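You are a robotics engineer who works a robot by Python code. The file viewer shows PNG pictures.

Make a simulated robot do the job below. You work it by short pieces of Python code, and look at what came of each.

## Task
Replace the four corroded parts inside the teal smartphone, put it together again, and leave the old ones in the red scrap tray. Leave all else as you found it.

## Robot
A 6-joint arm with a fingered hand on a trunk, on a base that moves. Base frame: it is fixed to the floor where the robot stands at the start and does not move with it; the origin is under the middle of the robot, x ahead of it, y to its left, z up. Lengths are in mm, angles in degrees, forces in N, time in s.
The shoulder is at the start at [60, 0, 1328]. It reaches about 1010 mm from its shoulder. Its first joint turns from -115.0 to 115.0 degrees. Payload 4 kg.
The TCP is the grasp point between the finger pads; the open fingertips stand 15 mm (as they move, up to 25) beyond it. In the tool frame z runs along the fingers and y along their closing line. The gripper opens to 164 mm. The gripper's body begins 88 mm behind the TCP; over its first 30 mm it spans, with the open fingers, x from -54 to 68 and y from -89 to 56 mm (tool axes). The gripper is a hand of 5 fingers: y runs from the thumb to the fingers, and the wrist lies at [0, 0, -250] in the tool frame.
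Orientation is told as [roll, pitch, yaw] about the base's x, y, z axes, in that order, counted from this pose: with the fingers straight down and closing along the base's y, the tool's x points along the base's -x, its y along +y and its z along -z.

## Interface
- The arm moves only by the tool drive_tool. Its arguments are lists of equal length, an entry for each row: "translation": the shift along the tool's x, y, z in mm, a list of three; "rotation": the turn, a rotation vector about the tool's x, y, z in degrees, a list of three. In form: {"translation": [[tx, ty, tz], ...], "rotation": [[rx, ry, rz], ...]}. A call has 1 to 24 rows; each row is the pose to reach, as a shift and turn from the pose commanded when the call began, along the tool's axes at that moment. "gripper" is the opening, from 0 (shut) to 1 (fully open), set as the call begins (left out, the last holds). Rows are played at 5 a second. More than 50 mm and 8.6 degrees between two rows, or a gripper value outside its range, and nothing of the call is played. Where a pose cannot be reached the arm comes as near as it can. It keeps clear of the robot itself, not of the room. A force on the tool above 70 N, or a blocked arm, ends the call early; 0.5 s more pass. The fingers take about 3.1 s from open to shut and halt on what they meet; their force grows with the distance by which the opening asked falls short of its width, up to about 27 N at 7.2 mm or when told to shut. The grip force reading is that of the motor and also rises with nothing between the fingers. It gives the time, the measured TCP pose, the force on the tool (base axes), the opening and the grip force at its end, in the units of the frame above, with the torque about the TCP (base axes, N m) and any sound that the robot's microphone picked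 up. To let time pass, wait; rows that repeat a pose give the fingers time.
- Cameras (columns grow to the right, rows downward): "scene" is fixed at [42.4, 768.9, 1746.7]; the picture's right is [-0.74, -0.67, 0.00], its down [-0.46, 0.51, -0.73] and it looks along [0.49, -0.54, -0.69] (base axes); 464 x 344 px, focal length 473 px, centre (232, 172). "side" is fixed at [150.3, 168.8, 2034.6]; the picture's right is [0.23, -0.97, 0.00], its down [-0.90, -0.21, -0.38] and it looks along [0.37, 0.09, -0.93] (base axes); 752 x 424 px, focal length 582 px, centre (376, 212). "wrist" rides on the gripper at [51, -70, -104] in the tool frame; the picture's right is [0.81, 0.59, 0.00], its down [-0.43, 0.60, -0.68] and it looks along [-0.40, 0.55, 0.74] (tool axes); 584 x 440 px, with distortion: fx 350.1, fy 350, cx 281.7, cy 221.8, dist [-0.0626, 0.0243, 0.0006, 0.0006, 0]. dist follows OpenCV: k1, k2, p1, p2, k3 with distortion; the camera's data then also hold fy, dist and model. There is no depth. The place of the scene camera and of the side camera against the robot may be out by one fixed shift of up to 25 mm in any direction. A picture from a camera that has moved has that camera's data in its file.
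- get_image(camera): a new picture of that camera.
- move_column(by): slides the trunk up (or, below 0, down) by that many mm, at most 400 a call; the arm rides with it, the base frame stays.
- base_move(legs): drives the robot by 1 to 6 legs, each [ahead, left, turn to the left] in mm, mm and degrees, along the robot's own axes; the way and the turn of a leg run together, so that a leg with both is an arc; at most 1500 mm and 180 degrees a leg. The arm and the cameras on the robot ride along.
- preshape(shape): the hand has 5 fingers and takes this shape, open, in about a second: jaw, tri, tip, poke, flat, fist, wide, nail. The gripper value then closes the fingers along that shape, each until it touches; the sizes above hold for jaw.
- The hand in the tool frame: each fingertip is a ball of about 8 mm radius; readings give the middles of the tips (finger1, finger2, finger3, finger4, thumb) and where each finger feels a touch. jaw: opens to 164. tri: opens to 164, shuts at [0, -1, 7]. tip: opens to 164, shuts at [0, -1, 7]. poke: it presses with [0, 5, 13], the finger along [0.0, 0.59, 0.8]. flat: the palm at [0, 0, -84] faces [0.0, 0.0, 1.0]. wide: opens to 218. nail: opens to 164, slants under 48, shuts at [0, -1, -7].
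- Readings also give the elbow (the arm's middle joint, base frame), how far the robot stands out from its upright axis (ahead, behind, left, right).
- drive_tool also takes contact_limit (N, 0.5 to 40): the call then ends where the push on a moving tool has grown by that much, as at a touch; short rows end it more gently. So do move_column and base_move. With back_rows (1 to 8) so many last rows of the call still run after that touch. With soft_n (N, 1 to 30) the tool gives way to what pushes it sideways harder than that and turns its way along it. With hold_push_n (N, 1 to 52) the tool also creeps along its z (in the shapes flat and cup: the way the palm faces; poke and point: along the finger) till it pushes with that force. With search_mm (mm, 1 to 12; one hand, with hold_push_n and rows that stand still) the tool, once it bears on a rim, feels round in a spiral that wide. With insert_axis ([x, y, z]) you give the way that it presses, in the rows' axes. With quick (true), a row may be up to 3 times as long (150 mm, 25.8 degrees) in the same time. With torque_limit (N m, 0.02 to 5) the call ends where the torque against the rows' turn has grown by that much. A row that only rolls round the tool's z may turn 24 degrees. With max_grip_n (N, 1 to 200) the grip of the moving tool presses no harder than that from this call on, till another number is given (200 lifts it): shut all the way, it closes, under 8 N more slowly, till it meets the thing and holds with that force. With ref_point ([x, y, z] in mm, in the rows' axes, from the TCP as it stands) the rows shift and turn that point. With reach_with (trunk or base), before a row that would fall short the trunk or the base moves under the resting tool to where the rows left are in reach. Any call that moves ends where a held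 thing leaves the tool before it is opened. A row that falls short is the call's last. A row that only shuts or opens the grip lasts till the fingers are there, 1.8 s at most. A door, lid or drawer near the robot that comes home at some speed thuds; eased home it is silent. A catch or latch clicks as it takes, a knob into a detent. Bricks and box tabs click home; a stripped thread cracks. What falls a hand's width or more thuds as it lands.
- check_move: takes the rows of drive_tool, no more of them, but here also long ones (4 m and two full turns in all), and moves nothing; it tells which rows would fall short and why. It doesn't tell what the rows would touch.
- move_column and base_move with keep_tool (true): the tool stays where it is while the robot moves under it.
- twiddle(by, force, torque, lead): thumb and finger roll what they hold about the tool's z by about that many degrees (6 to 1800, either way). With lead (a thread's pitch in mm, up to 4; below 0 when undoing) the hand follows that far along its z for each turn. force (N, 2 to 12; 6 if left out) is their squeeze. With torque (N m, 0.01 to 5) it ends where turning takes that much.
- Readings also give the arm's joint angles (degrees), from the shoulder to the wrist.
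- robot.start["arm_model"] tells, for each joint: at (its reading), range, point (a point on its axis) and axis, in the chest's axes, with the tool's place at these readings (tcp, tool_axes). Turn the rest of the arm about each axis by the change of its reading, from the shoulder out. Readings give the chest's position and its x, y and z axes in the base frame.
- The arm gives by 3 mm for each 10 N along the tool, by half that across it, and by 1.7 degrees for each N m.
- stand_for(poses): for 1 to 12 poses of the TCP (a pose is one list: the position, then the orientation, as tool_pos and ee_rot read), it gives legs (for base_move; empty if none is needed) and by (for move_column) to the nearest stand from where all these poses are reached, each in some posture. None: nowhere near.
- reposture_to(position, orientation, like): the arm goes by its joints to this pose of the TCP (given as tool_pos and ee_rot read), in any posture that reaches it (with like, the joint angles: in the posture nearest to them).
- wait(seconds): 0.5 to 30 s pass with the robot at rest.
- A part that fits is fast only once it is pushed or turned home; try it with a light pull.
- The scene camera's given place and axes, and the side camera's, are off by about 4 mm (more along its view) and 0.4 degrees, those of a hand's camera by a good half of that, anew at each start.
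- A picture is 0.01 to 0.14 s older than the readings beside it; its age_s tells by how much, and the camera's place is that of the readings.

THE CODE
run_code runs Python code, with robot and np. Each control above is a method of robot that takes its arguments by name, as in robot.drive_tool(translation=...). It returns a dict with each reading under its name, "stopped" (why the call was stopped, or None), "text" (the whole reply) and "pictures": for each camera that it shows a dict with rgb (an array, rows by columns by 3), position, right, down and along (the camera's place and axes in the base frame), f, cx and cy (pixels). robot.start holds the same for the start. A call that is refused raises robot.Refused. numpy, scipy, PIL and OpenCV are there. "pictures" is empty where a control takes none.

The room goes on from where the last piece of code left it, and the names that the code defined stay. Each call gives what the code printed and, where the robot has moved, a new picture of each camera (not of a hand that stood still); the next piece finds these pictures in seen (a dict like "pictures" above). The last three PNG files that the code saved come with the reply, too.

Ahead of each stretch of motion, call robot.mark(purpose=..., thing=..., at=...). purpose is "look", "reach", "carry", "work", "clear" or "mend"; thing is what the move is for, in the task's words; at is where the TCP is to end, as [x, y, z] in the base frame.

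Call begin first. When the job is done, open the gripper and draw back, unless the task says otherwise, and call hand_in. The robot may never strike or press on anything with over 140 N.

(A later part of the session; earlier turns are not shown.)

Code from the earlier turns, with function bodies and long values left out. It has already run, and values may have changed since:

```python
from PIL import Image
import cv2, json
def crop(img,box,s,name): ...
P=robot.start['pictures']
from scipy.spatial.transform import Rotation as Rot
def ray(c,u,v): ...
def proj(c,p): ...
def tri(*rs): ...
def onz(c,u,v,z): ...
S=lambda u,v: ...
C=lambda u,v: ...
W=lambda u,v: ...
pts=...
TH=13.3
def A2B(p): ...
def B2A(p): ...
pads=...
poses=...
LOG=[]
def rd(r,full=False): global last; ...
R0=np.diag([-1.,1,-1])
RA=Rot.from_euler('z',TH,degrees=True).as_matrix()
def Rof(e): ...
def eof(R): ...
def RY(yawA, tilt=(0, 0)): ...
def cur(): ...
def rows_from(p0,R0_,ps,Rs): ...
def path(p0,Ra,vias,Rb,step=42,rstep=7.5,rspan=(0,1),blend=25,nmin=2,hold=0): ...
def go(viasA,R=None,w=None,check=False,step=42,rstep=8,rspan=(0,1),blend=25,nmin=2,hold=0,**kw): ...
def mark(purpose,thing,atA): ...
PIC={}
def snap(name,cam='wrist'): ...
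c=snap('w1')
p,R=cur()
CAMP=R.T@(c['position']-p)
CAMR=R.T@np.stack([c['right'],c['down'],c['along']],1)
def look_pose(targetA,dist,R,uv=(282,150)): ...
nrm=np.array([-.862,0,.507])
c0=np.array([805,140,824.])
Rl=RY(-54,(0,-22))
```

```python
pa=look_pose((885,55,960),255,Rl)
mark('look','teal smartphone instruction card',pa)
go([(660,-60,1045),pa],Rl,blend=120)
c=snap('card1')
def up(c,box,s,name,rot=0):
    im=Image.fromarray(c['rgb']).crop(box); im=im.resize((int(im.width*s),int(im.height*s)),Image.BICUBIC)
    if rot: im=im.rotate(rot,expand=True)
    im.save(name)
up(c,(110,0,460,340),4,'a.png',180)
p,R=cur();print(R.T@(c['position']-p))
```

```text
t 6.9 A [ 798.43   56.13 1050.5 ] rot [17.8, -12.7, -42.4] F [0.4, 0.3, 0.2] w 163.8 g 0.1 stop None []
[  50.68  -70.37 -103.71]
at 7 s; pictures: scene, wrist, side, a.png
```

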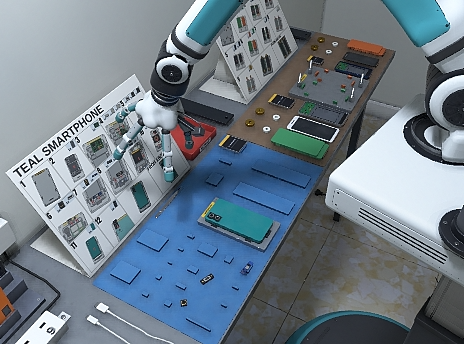

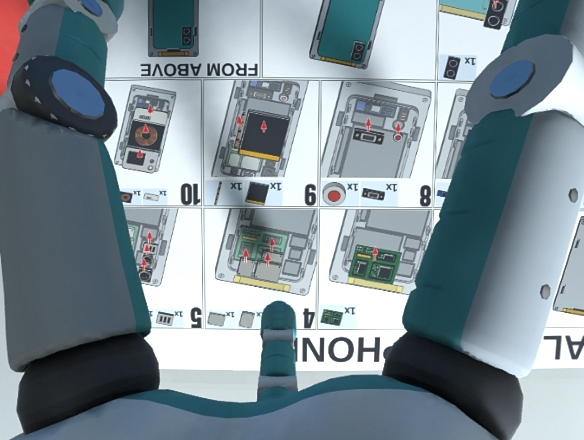

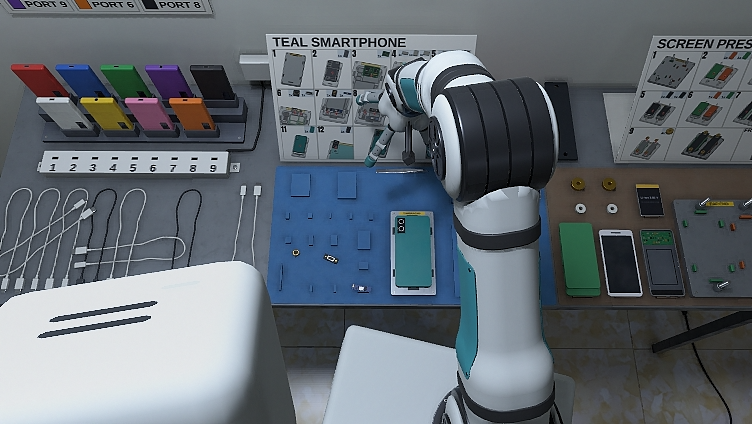

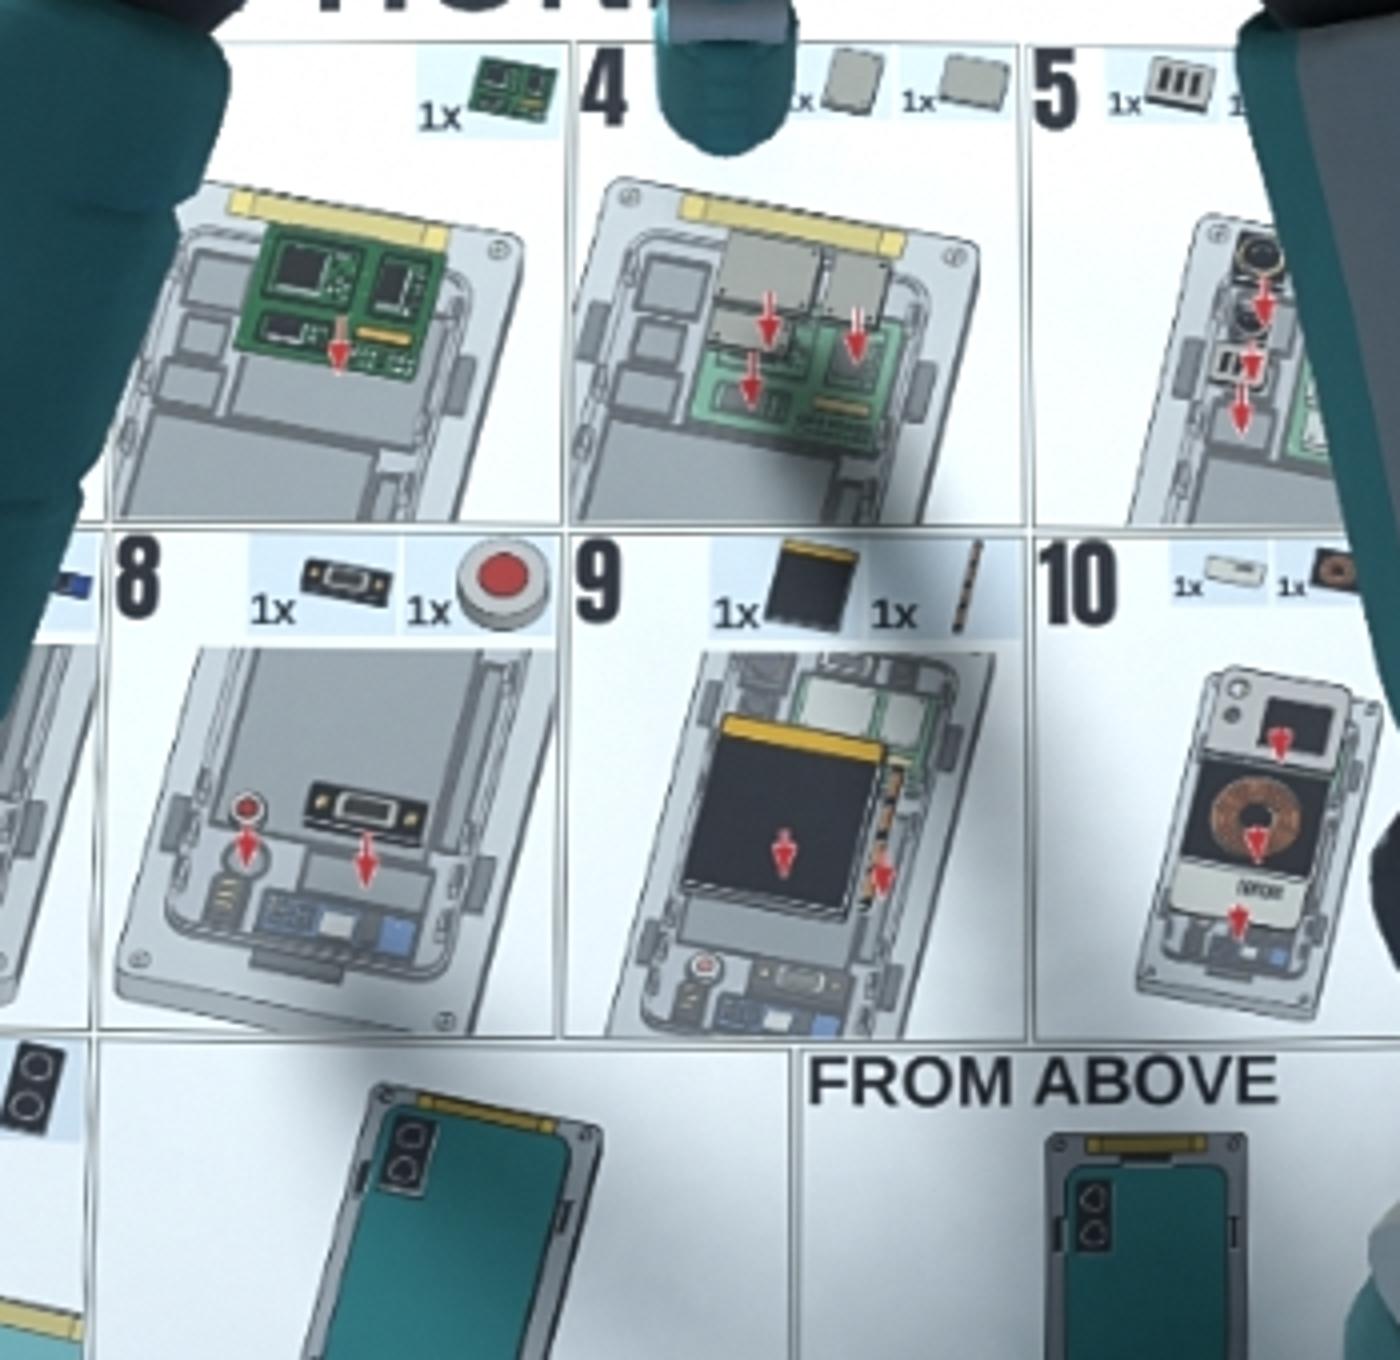

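```python
up(c,(100,70,330,340),5,'b.png',180)
pa=look_pose((862,250,921),245,Rl)
mark('look','teal smartphone instruction card',pa)
go([pa],Rl)
c=snap('card2')
up(c,(110,0,460,340),4,'a.png',180)
p,R=cur();print(R.T@(c['position']-p))
```

```text
t 8.8 A [ 786.24  249.72 1004.4 ] rot [18.2, -12.7, -43.1] F [-0.1, 0.3, 0.0] w 163.8 g 0.0 stop None []
[  51.84  -69.13 -103.76]
at 9 s; pictures: scene, wrist, side, b.png, a.png
```

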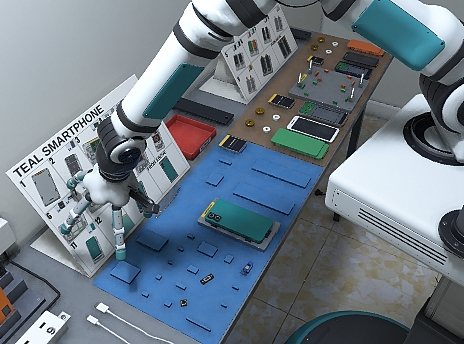

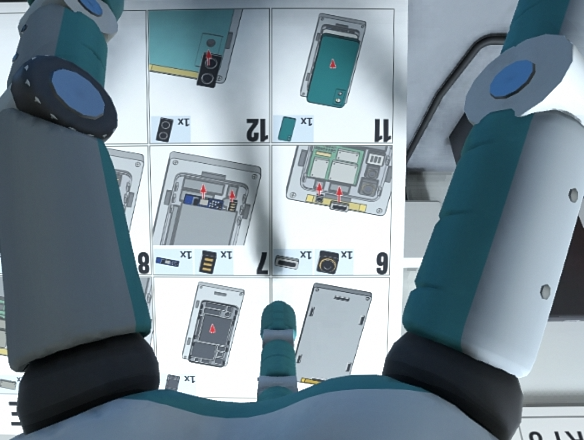

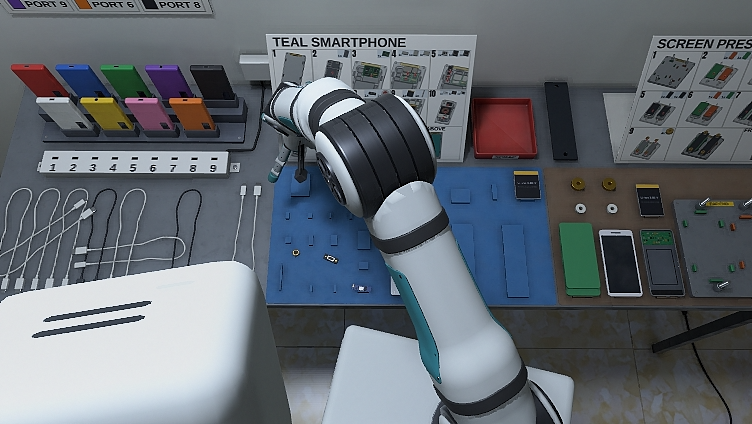

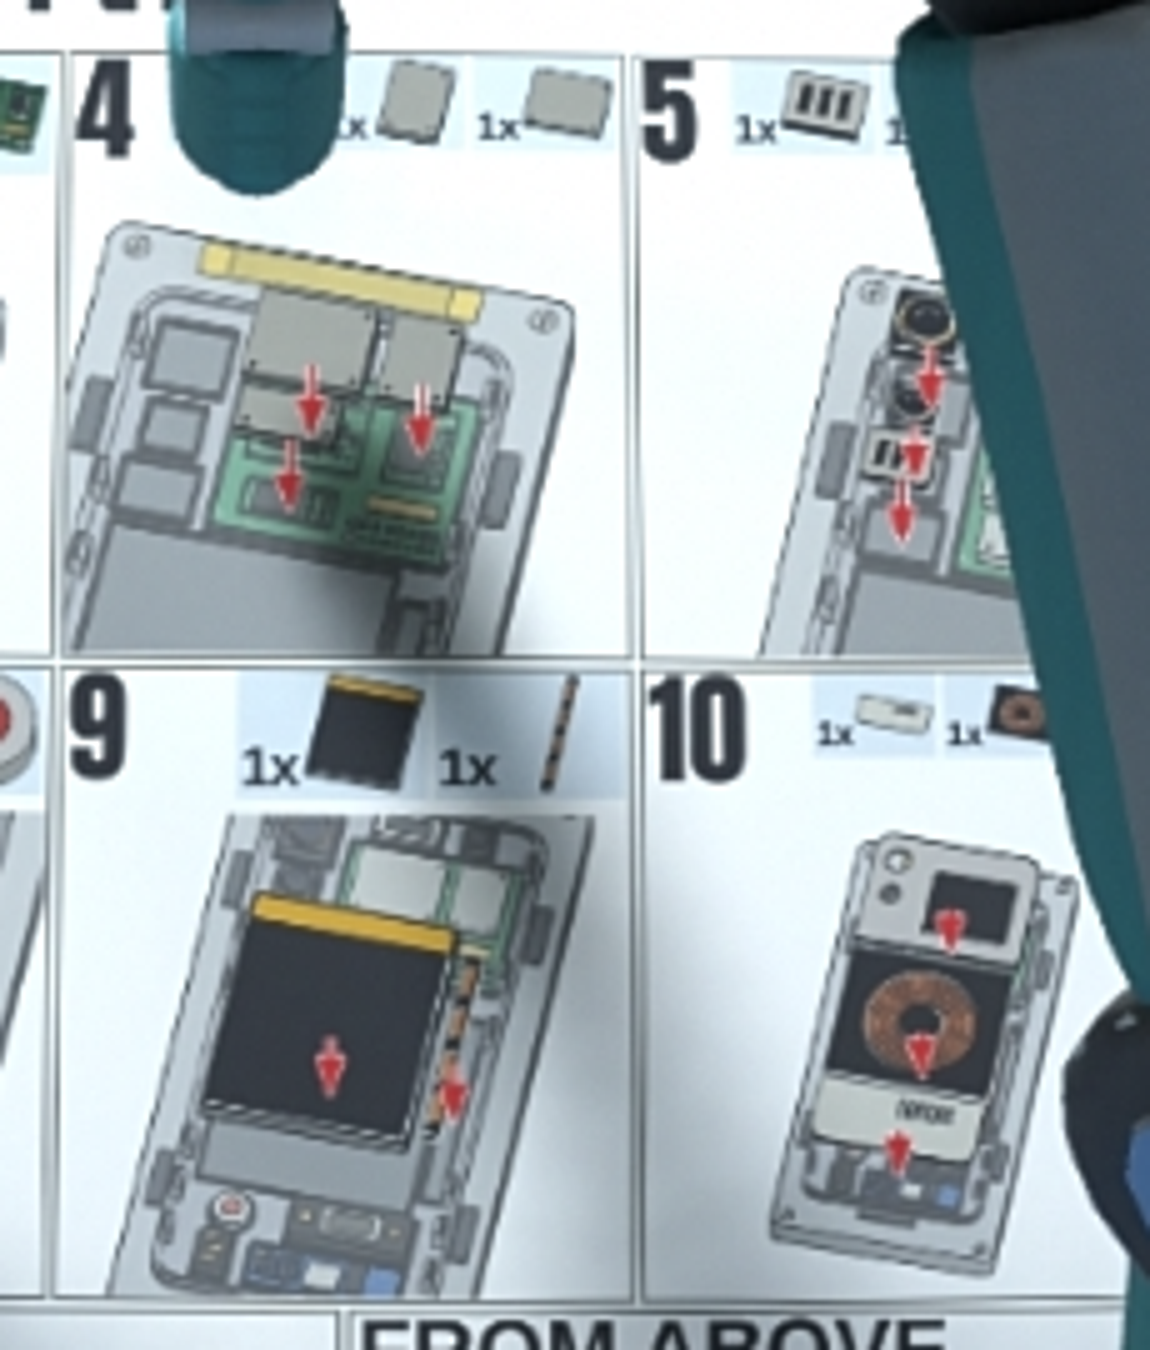

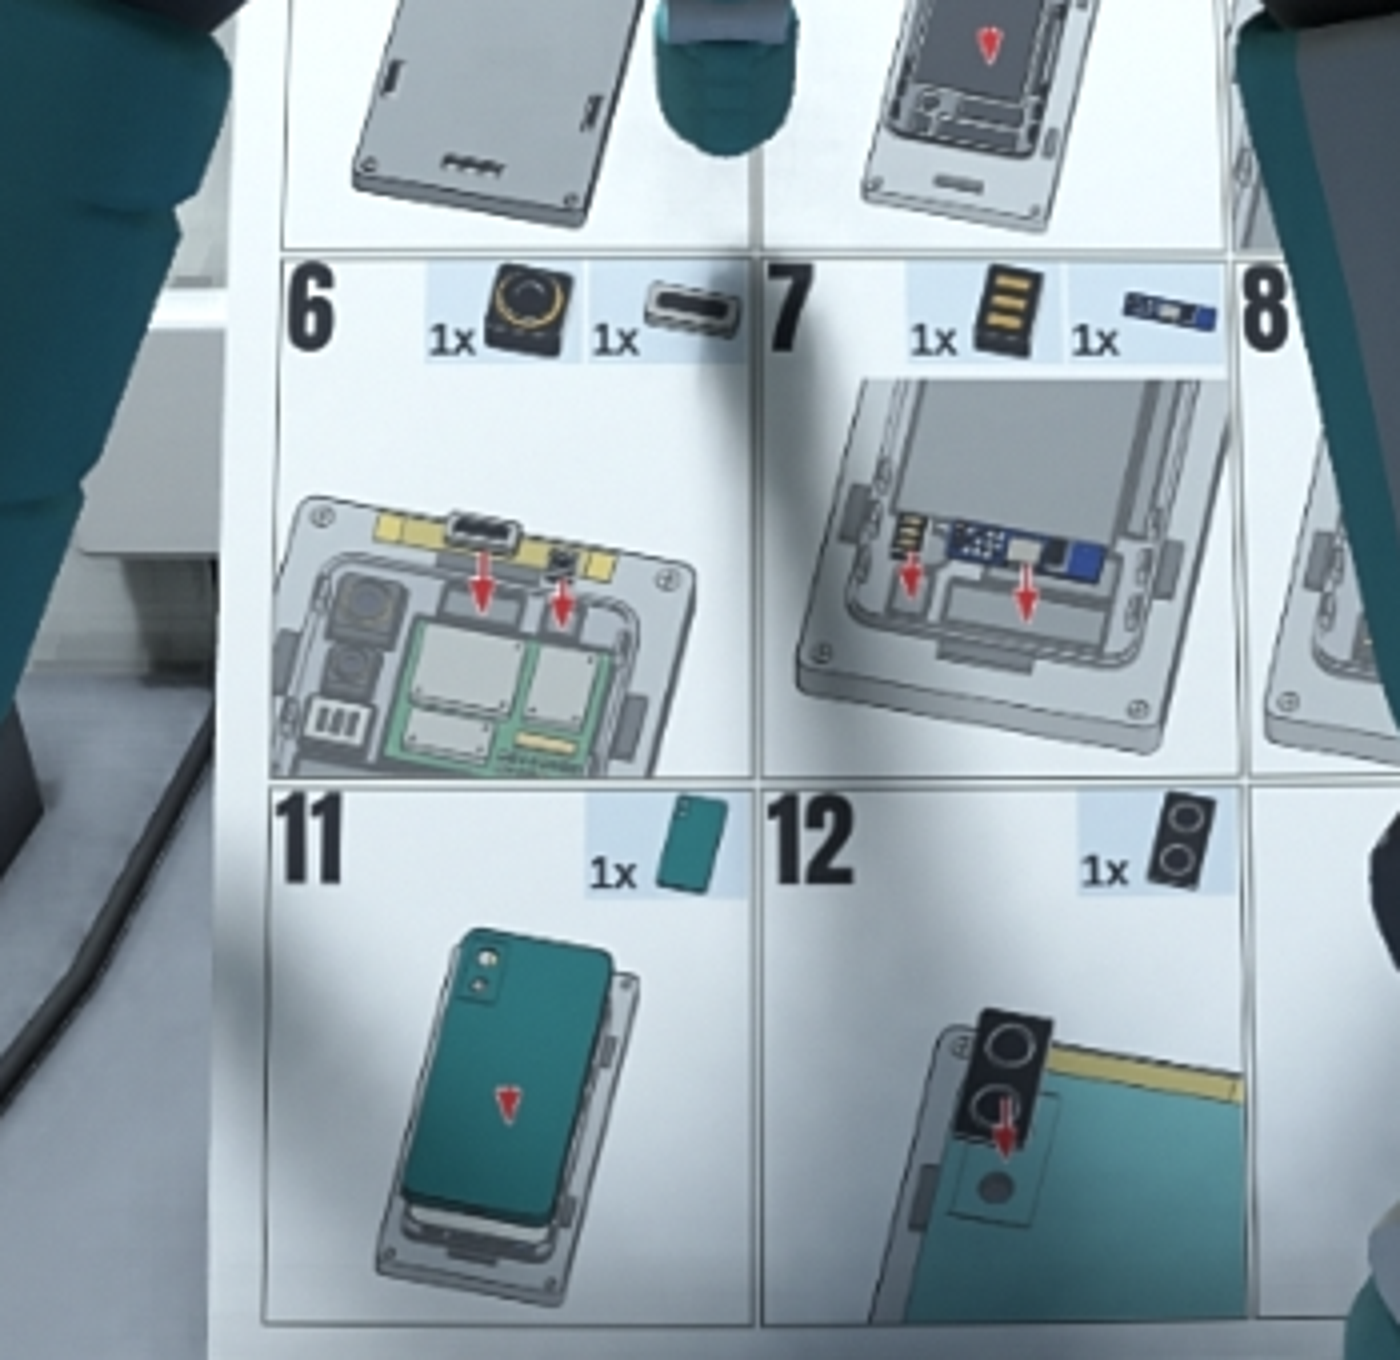

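```python
mark('reach','back cover of the teal smartphone',(580,50,925))
go([(640,110,975),(580,50,925)],RY(0),w=100,blend=100,rspan=(0,.9))
c=snap('ph1'); print(last['text'])
up(c,(100,0,480,340),4,'a.png',180)
p,R=cur();print(R.T@(c['position']-p))
```

```text
t 11.3 A [581.39  48.24 925.2 ] rot [0.3, -0.4, 13.3] F [-0.5, -0.7, 0.4] w 99.3 g 0.1 stop None []
time: 11.3
tool_pos: [554.7, 180.7, 925.2]
ee_rot: [0.3, -0.4, 13.3]
force: [-0.5, -0.7, 0.4]
moment: [0.01, 0.02, 0.01]
width: 99.3
grasp_force: 0.1
shape: nail
fingertips: [[110.3, -36.2, -8.6], [33.3, 47.4, 7.1], [-34.6, 47.3, 7.6], [-110.5, -35.4, -8.1], [-0.7, -58.3, 7.3]]
joint angles: [-25.4, 42.2, 0.0, 125.8, 1.2, 11.5, -79.0]
elbow: [441.4, 124.4, 1561.3]
joints allow a turn about the tool's z of: [250.0, -90.0]
trunk travel left (down, up): [-856.0, 134.0]
robot x, y, heading: [142.5, 12.3, 0.3]
stands out: [540.0, 336.0, 308.0, 308.0]
chest position: [142.7, 14.2, 1327.6]
chest axes: [[1.0, 0.0012, -0.0013], [-0.0012, 1.0, -0.0015], [0.0013, 0.0015, 1.0]]
[  52.67  -68.83 -104.43]
at 11 s; pictures: scene, wrist, side, a.png
```

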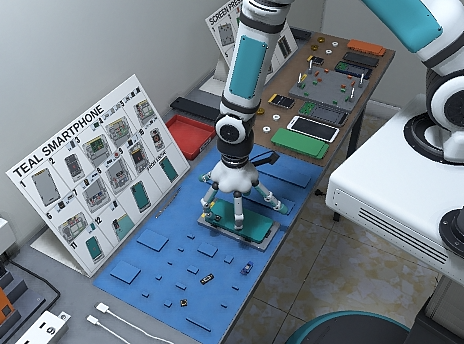

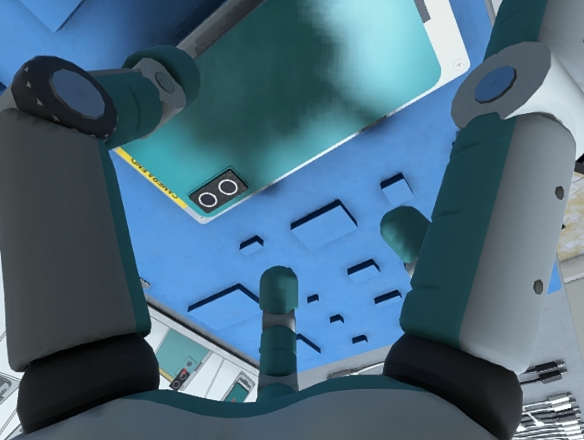

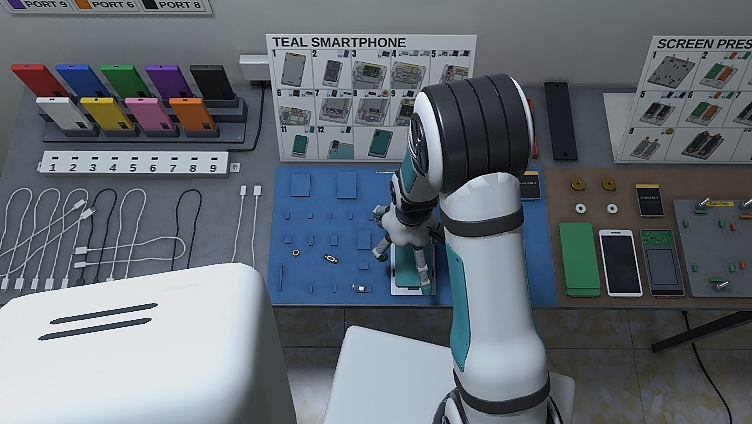

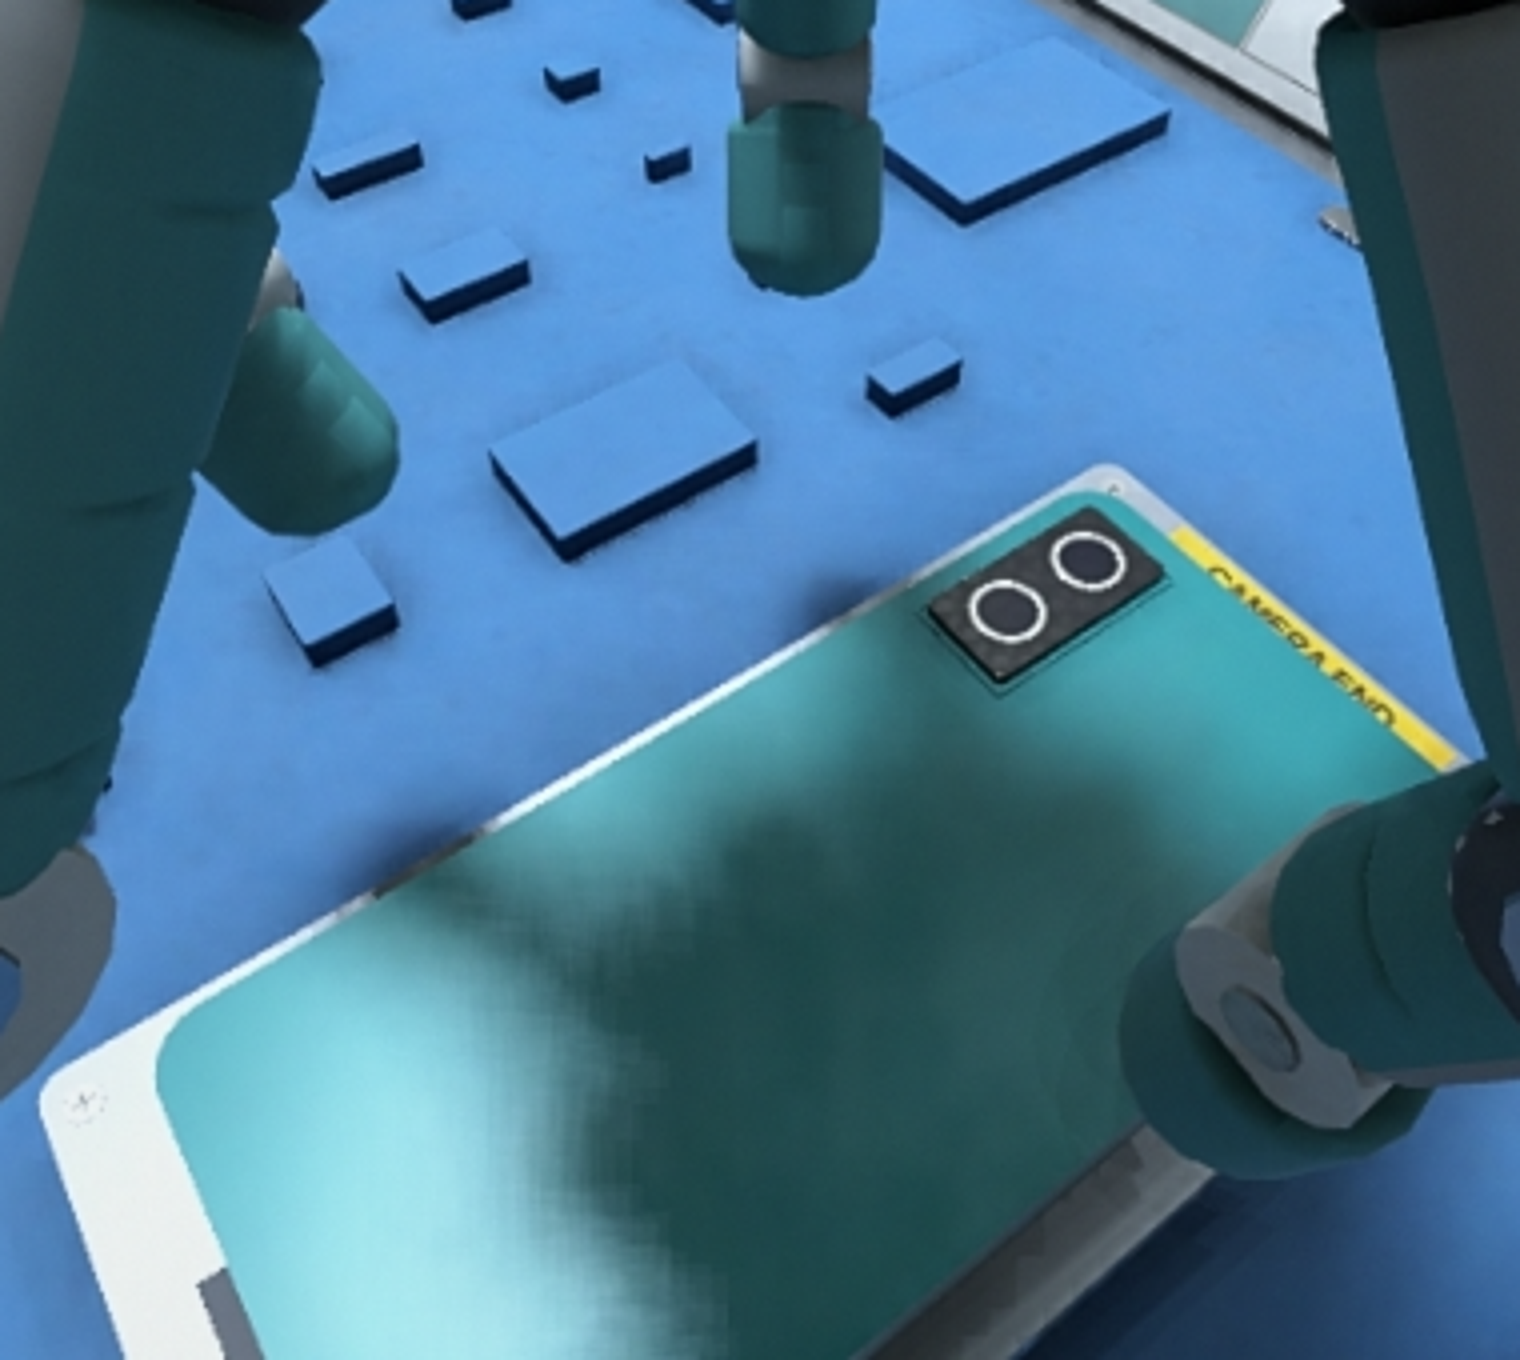

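```python
from PIL import ImageDraw
def ortho(c,a0,a1,b0,b1,z,s=6,name=None,grid=10,gain=1,gamma=1):
    # picture up = +a, picture left = +b
    H=int((a1-a0)*s);Wd=int((b1-b0)*s)
    aa,bb=np.meshgrid(a1-(np.arange(H)+.5)/s,b1-(np.arange(Wd)+.5)/s,indexing='ij')
    uv=proj(c,A2B(np.stack([aa.ravel(),bb.ravel(),np.full(aa.size,z)],1))).reshape(H,Wd,2).astype(np.float32)-OFF
    im=cv2.remap(c['rgb'],uv[...,0],uv[...,1],cv2.INTER_CUBIC)
    if gain!=1 or gamma!=1: im=np.clip(255*(im/255.*gain)**gamma,0,255).astype(np.uint8)
    if name is None: return im
    I=Image.fromarray(im);d=ImageDraw.Draw(I,'RGBA')
    if grid:
        for a in np.arange(np.ceil(a0/grid)*grid,a1,grid):
            d.line([(0,(a1-a)*s),(Wd,(a1-a)*s)],fill=(255,255,0,70));d.text((2,(a1-a)*s-11),'%g'%a,fill=(255,255,0,255))
        for b in np.arange(np.ceil(b0/grid)*grid,b1,grid):
            d.line([((b1-b)*s,0),((b1-b)*s,H)],fill=(255,255,0,70));d.text(((b1-b)*s+2,2),'%g'%b,fill=(255,255,0,255))
    if name!='': I.save(name)
    return I
OFF=0.5
U=lambda u,v,box=(100,0,480,340),s=4:(box[2]-u/s,box[3]-v/s)
c=PIC['ph1']
for k,(uv,w0) in {'lens1':(U(1088,561),W(905,876)),'lens2':(U(1007,610),W(939,860))}.items():
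    p,e=tri(ray(c,*uv),ray(PIC['w0'],*w0));print(k,B2A(p),e)
ortho(c,470,700,-20,190,848,6,'a.png')
ortho(PIC['w0'],470,700,-90,120,848,5,'b.png')
ortho(P['side'],470,700,-20,190,848,5,'c.png')
```

```text
lens1 [645.8   61.04 865.18] [1.59, 1.59]
lens2 [628.9   61.01 865.63] [1.35, 1.35]
at 11 s; pictures: a.png, b.png, c.png
```

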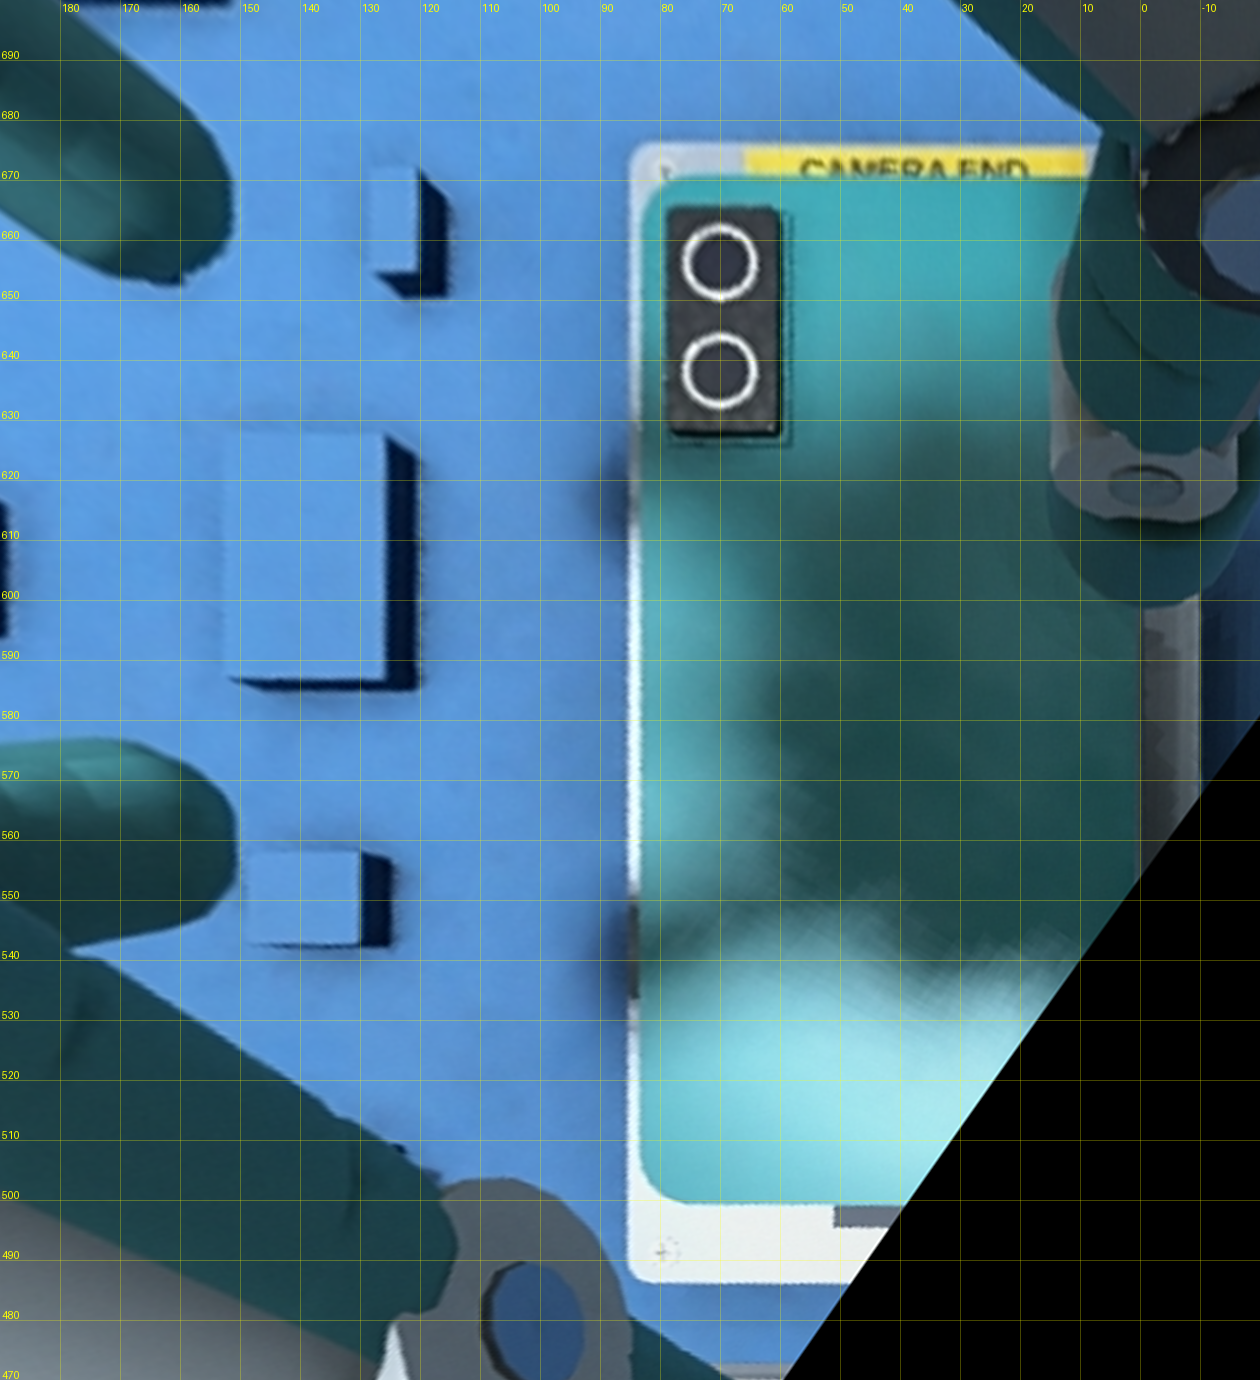

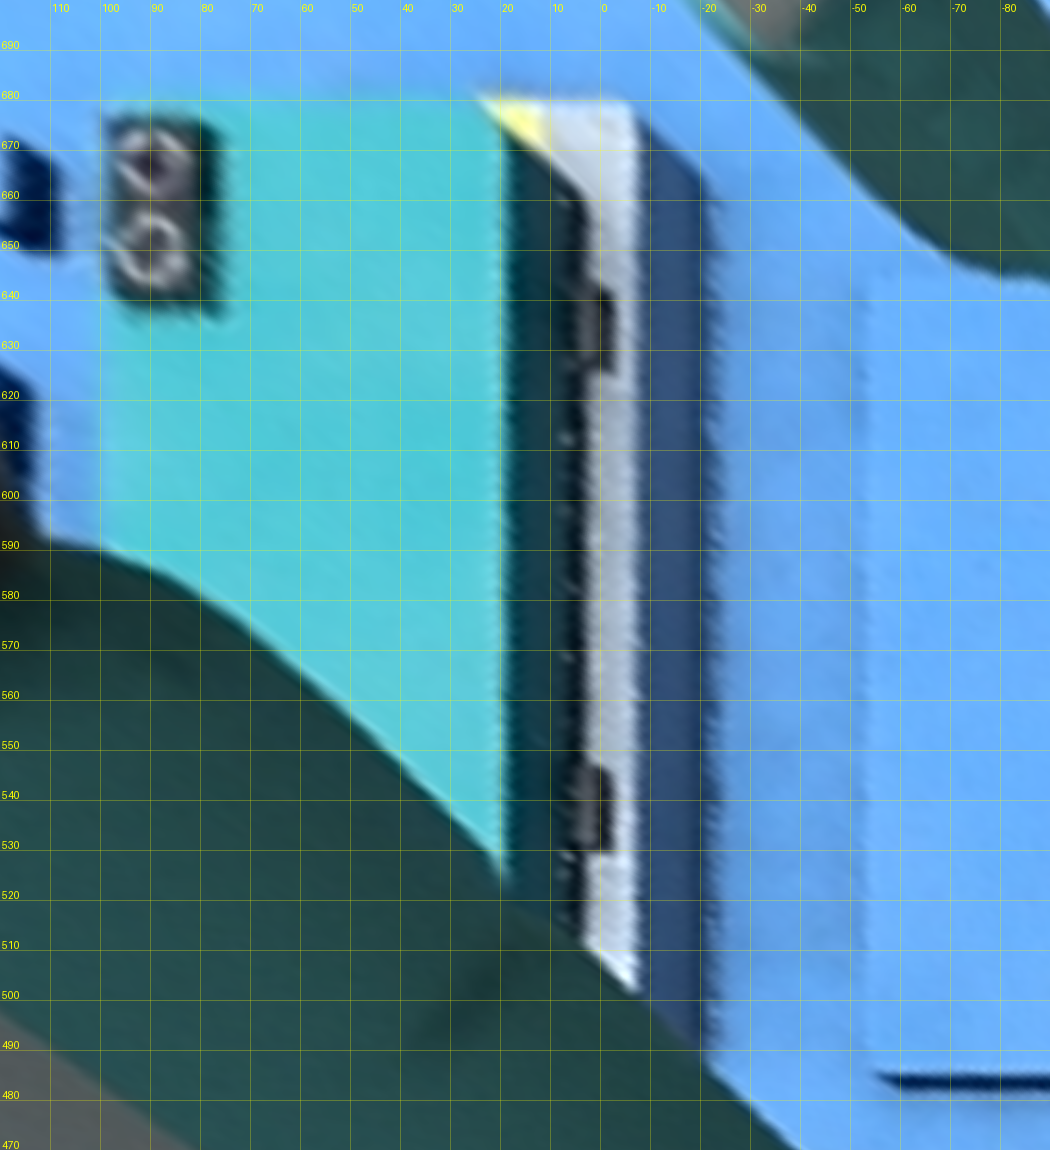

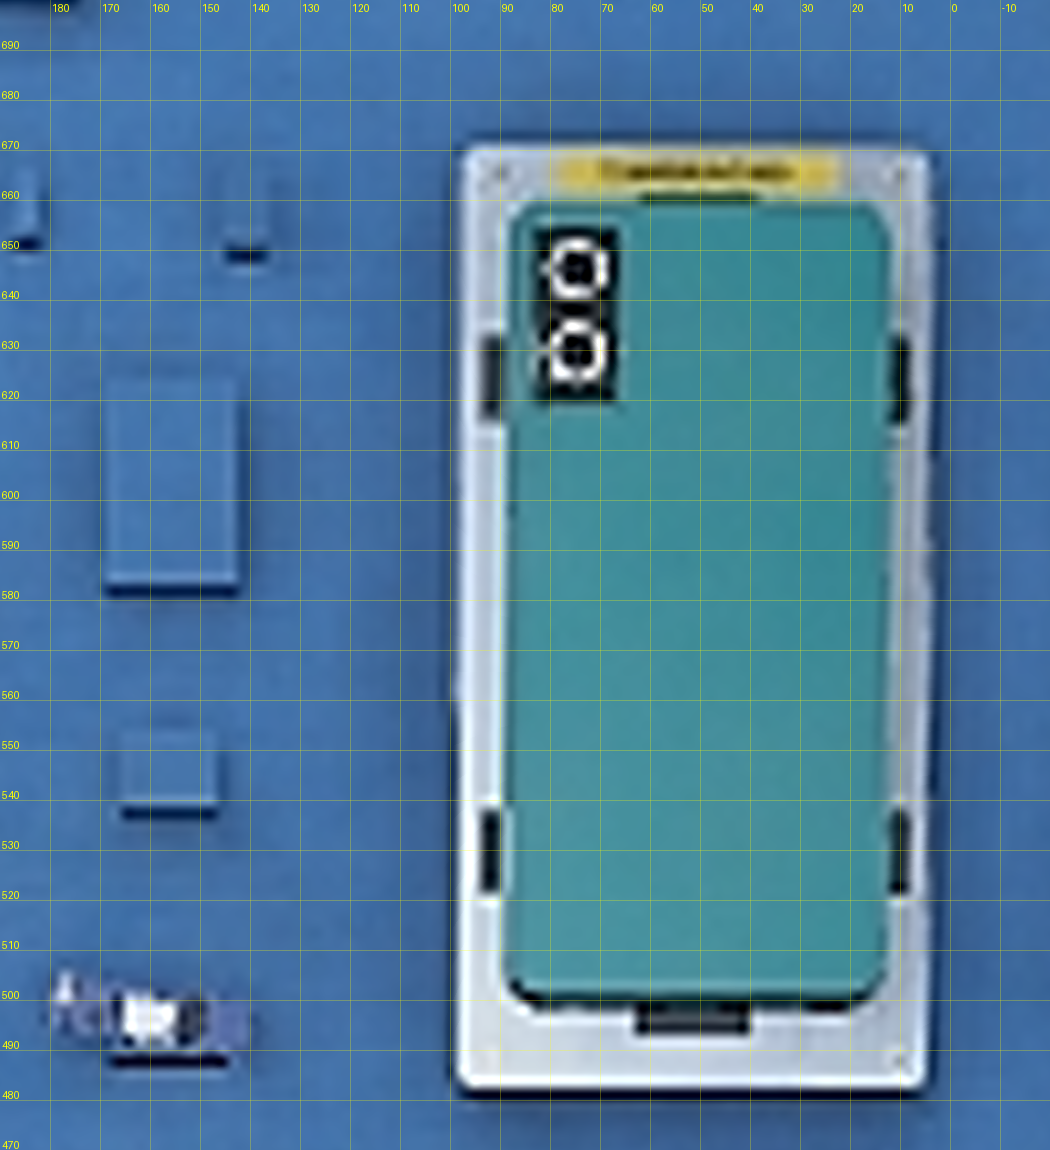

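```python
for k in ['w0','w1','card1','card2','ph1']:
    c=PIC[k]
    if k=='w0': c.update(tool_pos=robot.start['tool_pos'],ee_rot=robot.start['ee_rot'],tips=robot.start['fingertips'])
    R=Rof(c['ee_rot']); M=R.T@np.stack([c['right'],c['down'],c['along']],1)
    print(k,R.T@(c['position']-np.array(c['tool_pos'])),Rot.from_matrix(M@CAMR.T).as_rotvec(degrees=True))
print(np.array2string(CAMR,precision=4))
CAMP=np.array([51.,-70,-104])
def toolcam(c):
    d=dict(c); d.update(position=CAMP,right=CAMR[:,0],down=CAMR[:,1],along=CAMR[:,2]); return d
def sph(c,p,r):
    d=np.array(p)-c['position'];L=np.linalg.norm(d);d/=L
    e1=np.cross(d,[0,0,1.]);e1/=np.linalg.norm(e1);e2=np.cross(d,e1)
    t=np.linspace(0,2*np.pi,40)[:,None];return proj(c,p+r*(np.cos(t)*e1+np.sin(t)*e2))
def overlay(c,box,s,name,lines=(),rot=180,gain=1,gamma=1):
    rgb=c['rgb']
    if gain!=1 or gamma!=1: rgb=np.clip(255*(rgb/255.*gain)**gamma,0,255).astype(np.uint8)
    im=Image.fromarray(rgb).crop(box); im=im.resize((int(im.width*s),int(im.height*s)),Image.BICUBIC); d=ImageDraw.Draw(im)
    for L in lines: d.line([((u-box[0])*s,(v-box[1])*s) for u,v in L],fill=(255,0,0),width=1)
    if rot: im=im.rotate(rot)
    im.save(name)
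c=PIC['ph1'];tc=toolcam(c)
overlay(c,(100,20,460,340),4,'a.png',[sph(tc,np.array(t),8) for t in c['tips']])
```

```text
w0 [  51.56  -69.49 -104.81] [ 0.06  0.02 -0.01]
w1 [  49.88  -70.1  -103.31] [-0.  0. -0.]
card1 [  50.68  -70.37 -103.71] [0.04 0.15 0.14]
card2 [  51.84  -69.13 -103.76] [0.11 0.02 0.01]
ph1 [  52.67  -68.83 -104.43] [ 0.14 -0.04  0.16]
[[ 0.8104 -0.4312 -0.3967]
 [ 0.5859  0.5954  0.5497]
 [-0.0008 -0.678   0.7351]]
at 11 s; pictures: a.png
```

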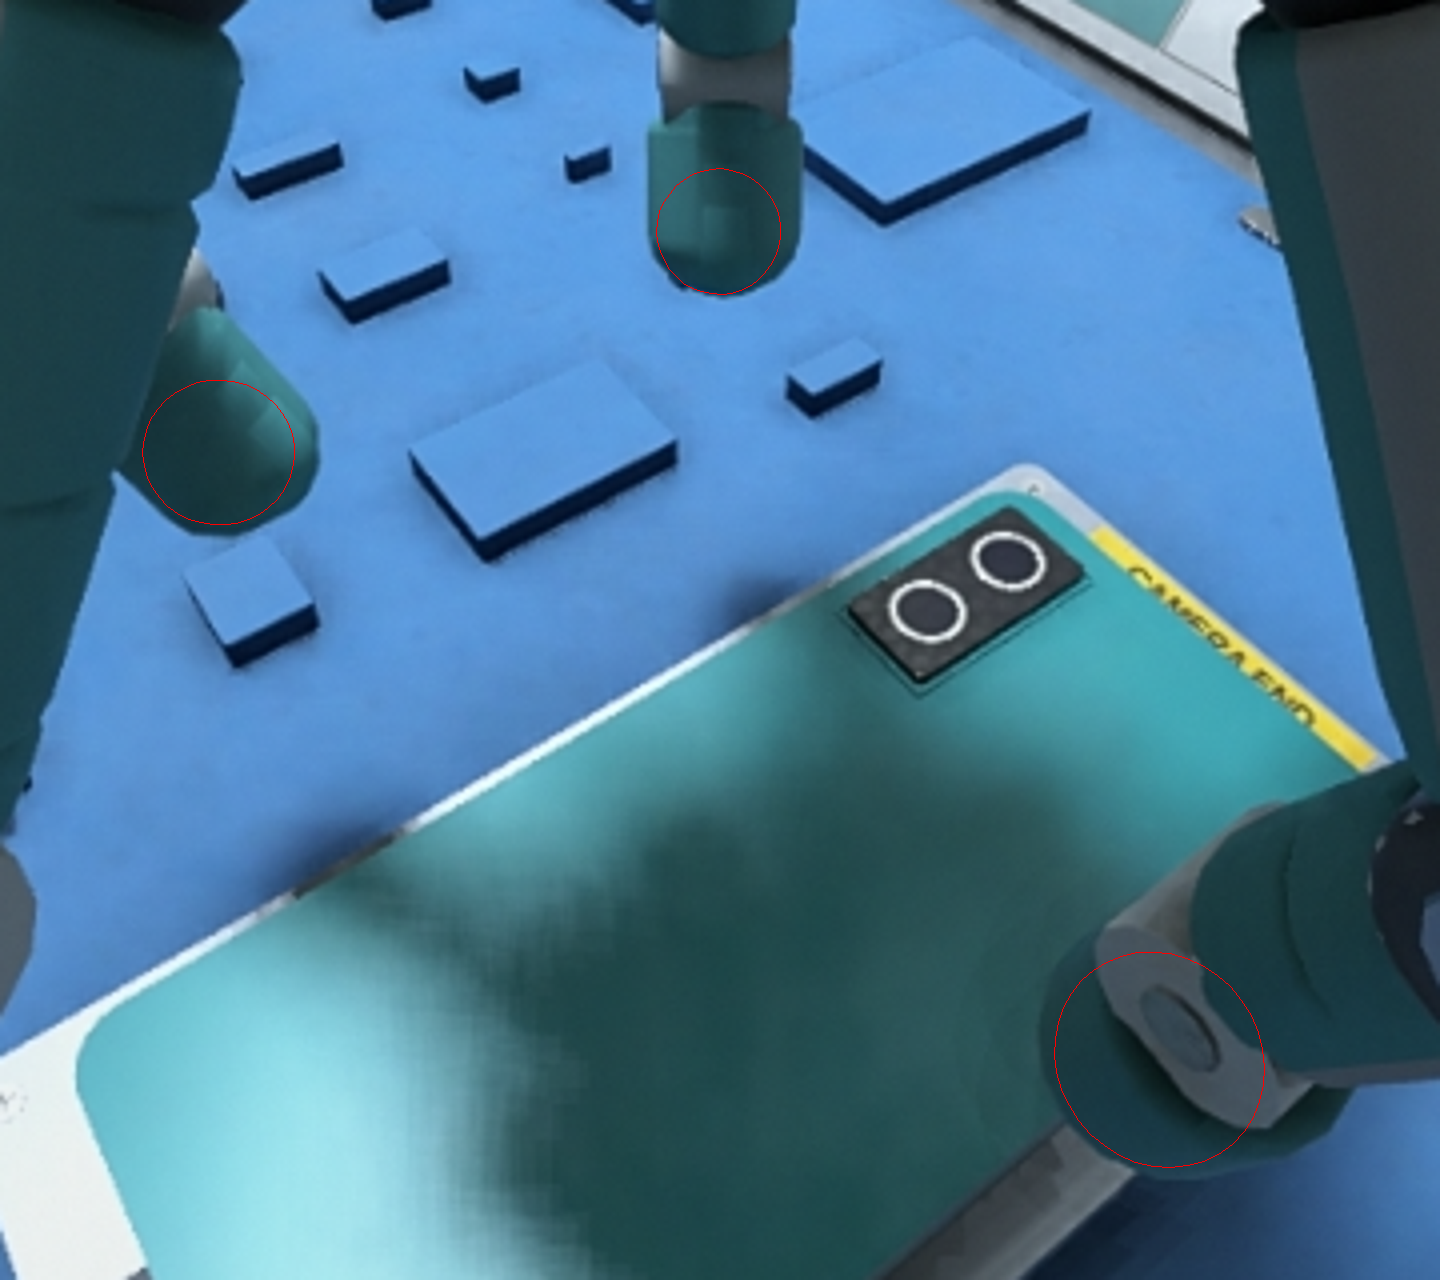

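```python
mark('reach','back cover of the teal smartphone',(580.7,41.6,867))
go([(580.7,41.6,884)],RY(0),step=20)
c=snap('ph2')
ortho(c,480,690,-20,190,862.4,6,'a.png')
p,R=cur();print(R.T@(c['position']-p))
```

```text
t 12.3 A [579.07  43.65 883.  ] rot [0.0, 0.2, 13.2] F [-0.3, 0.0, 0.3] w 99.4 g 0.2 stop None []
[  50.17  -70.9  -104.43]
at 12 s; pictures: scene, wrist, side, a.png
```

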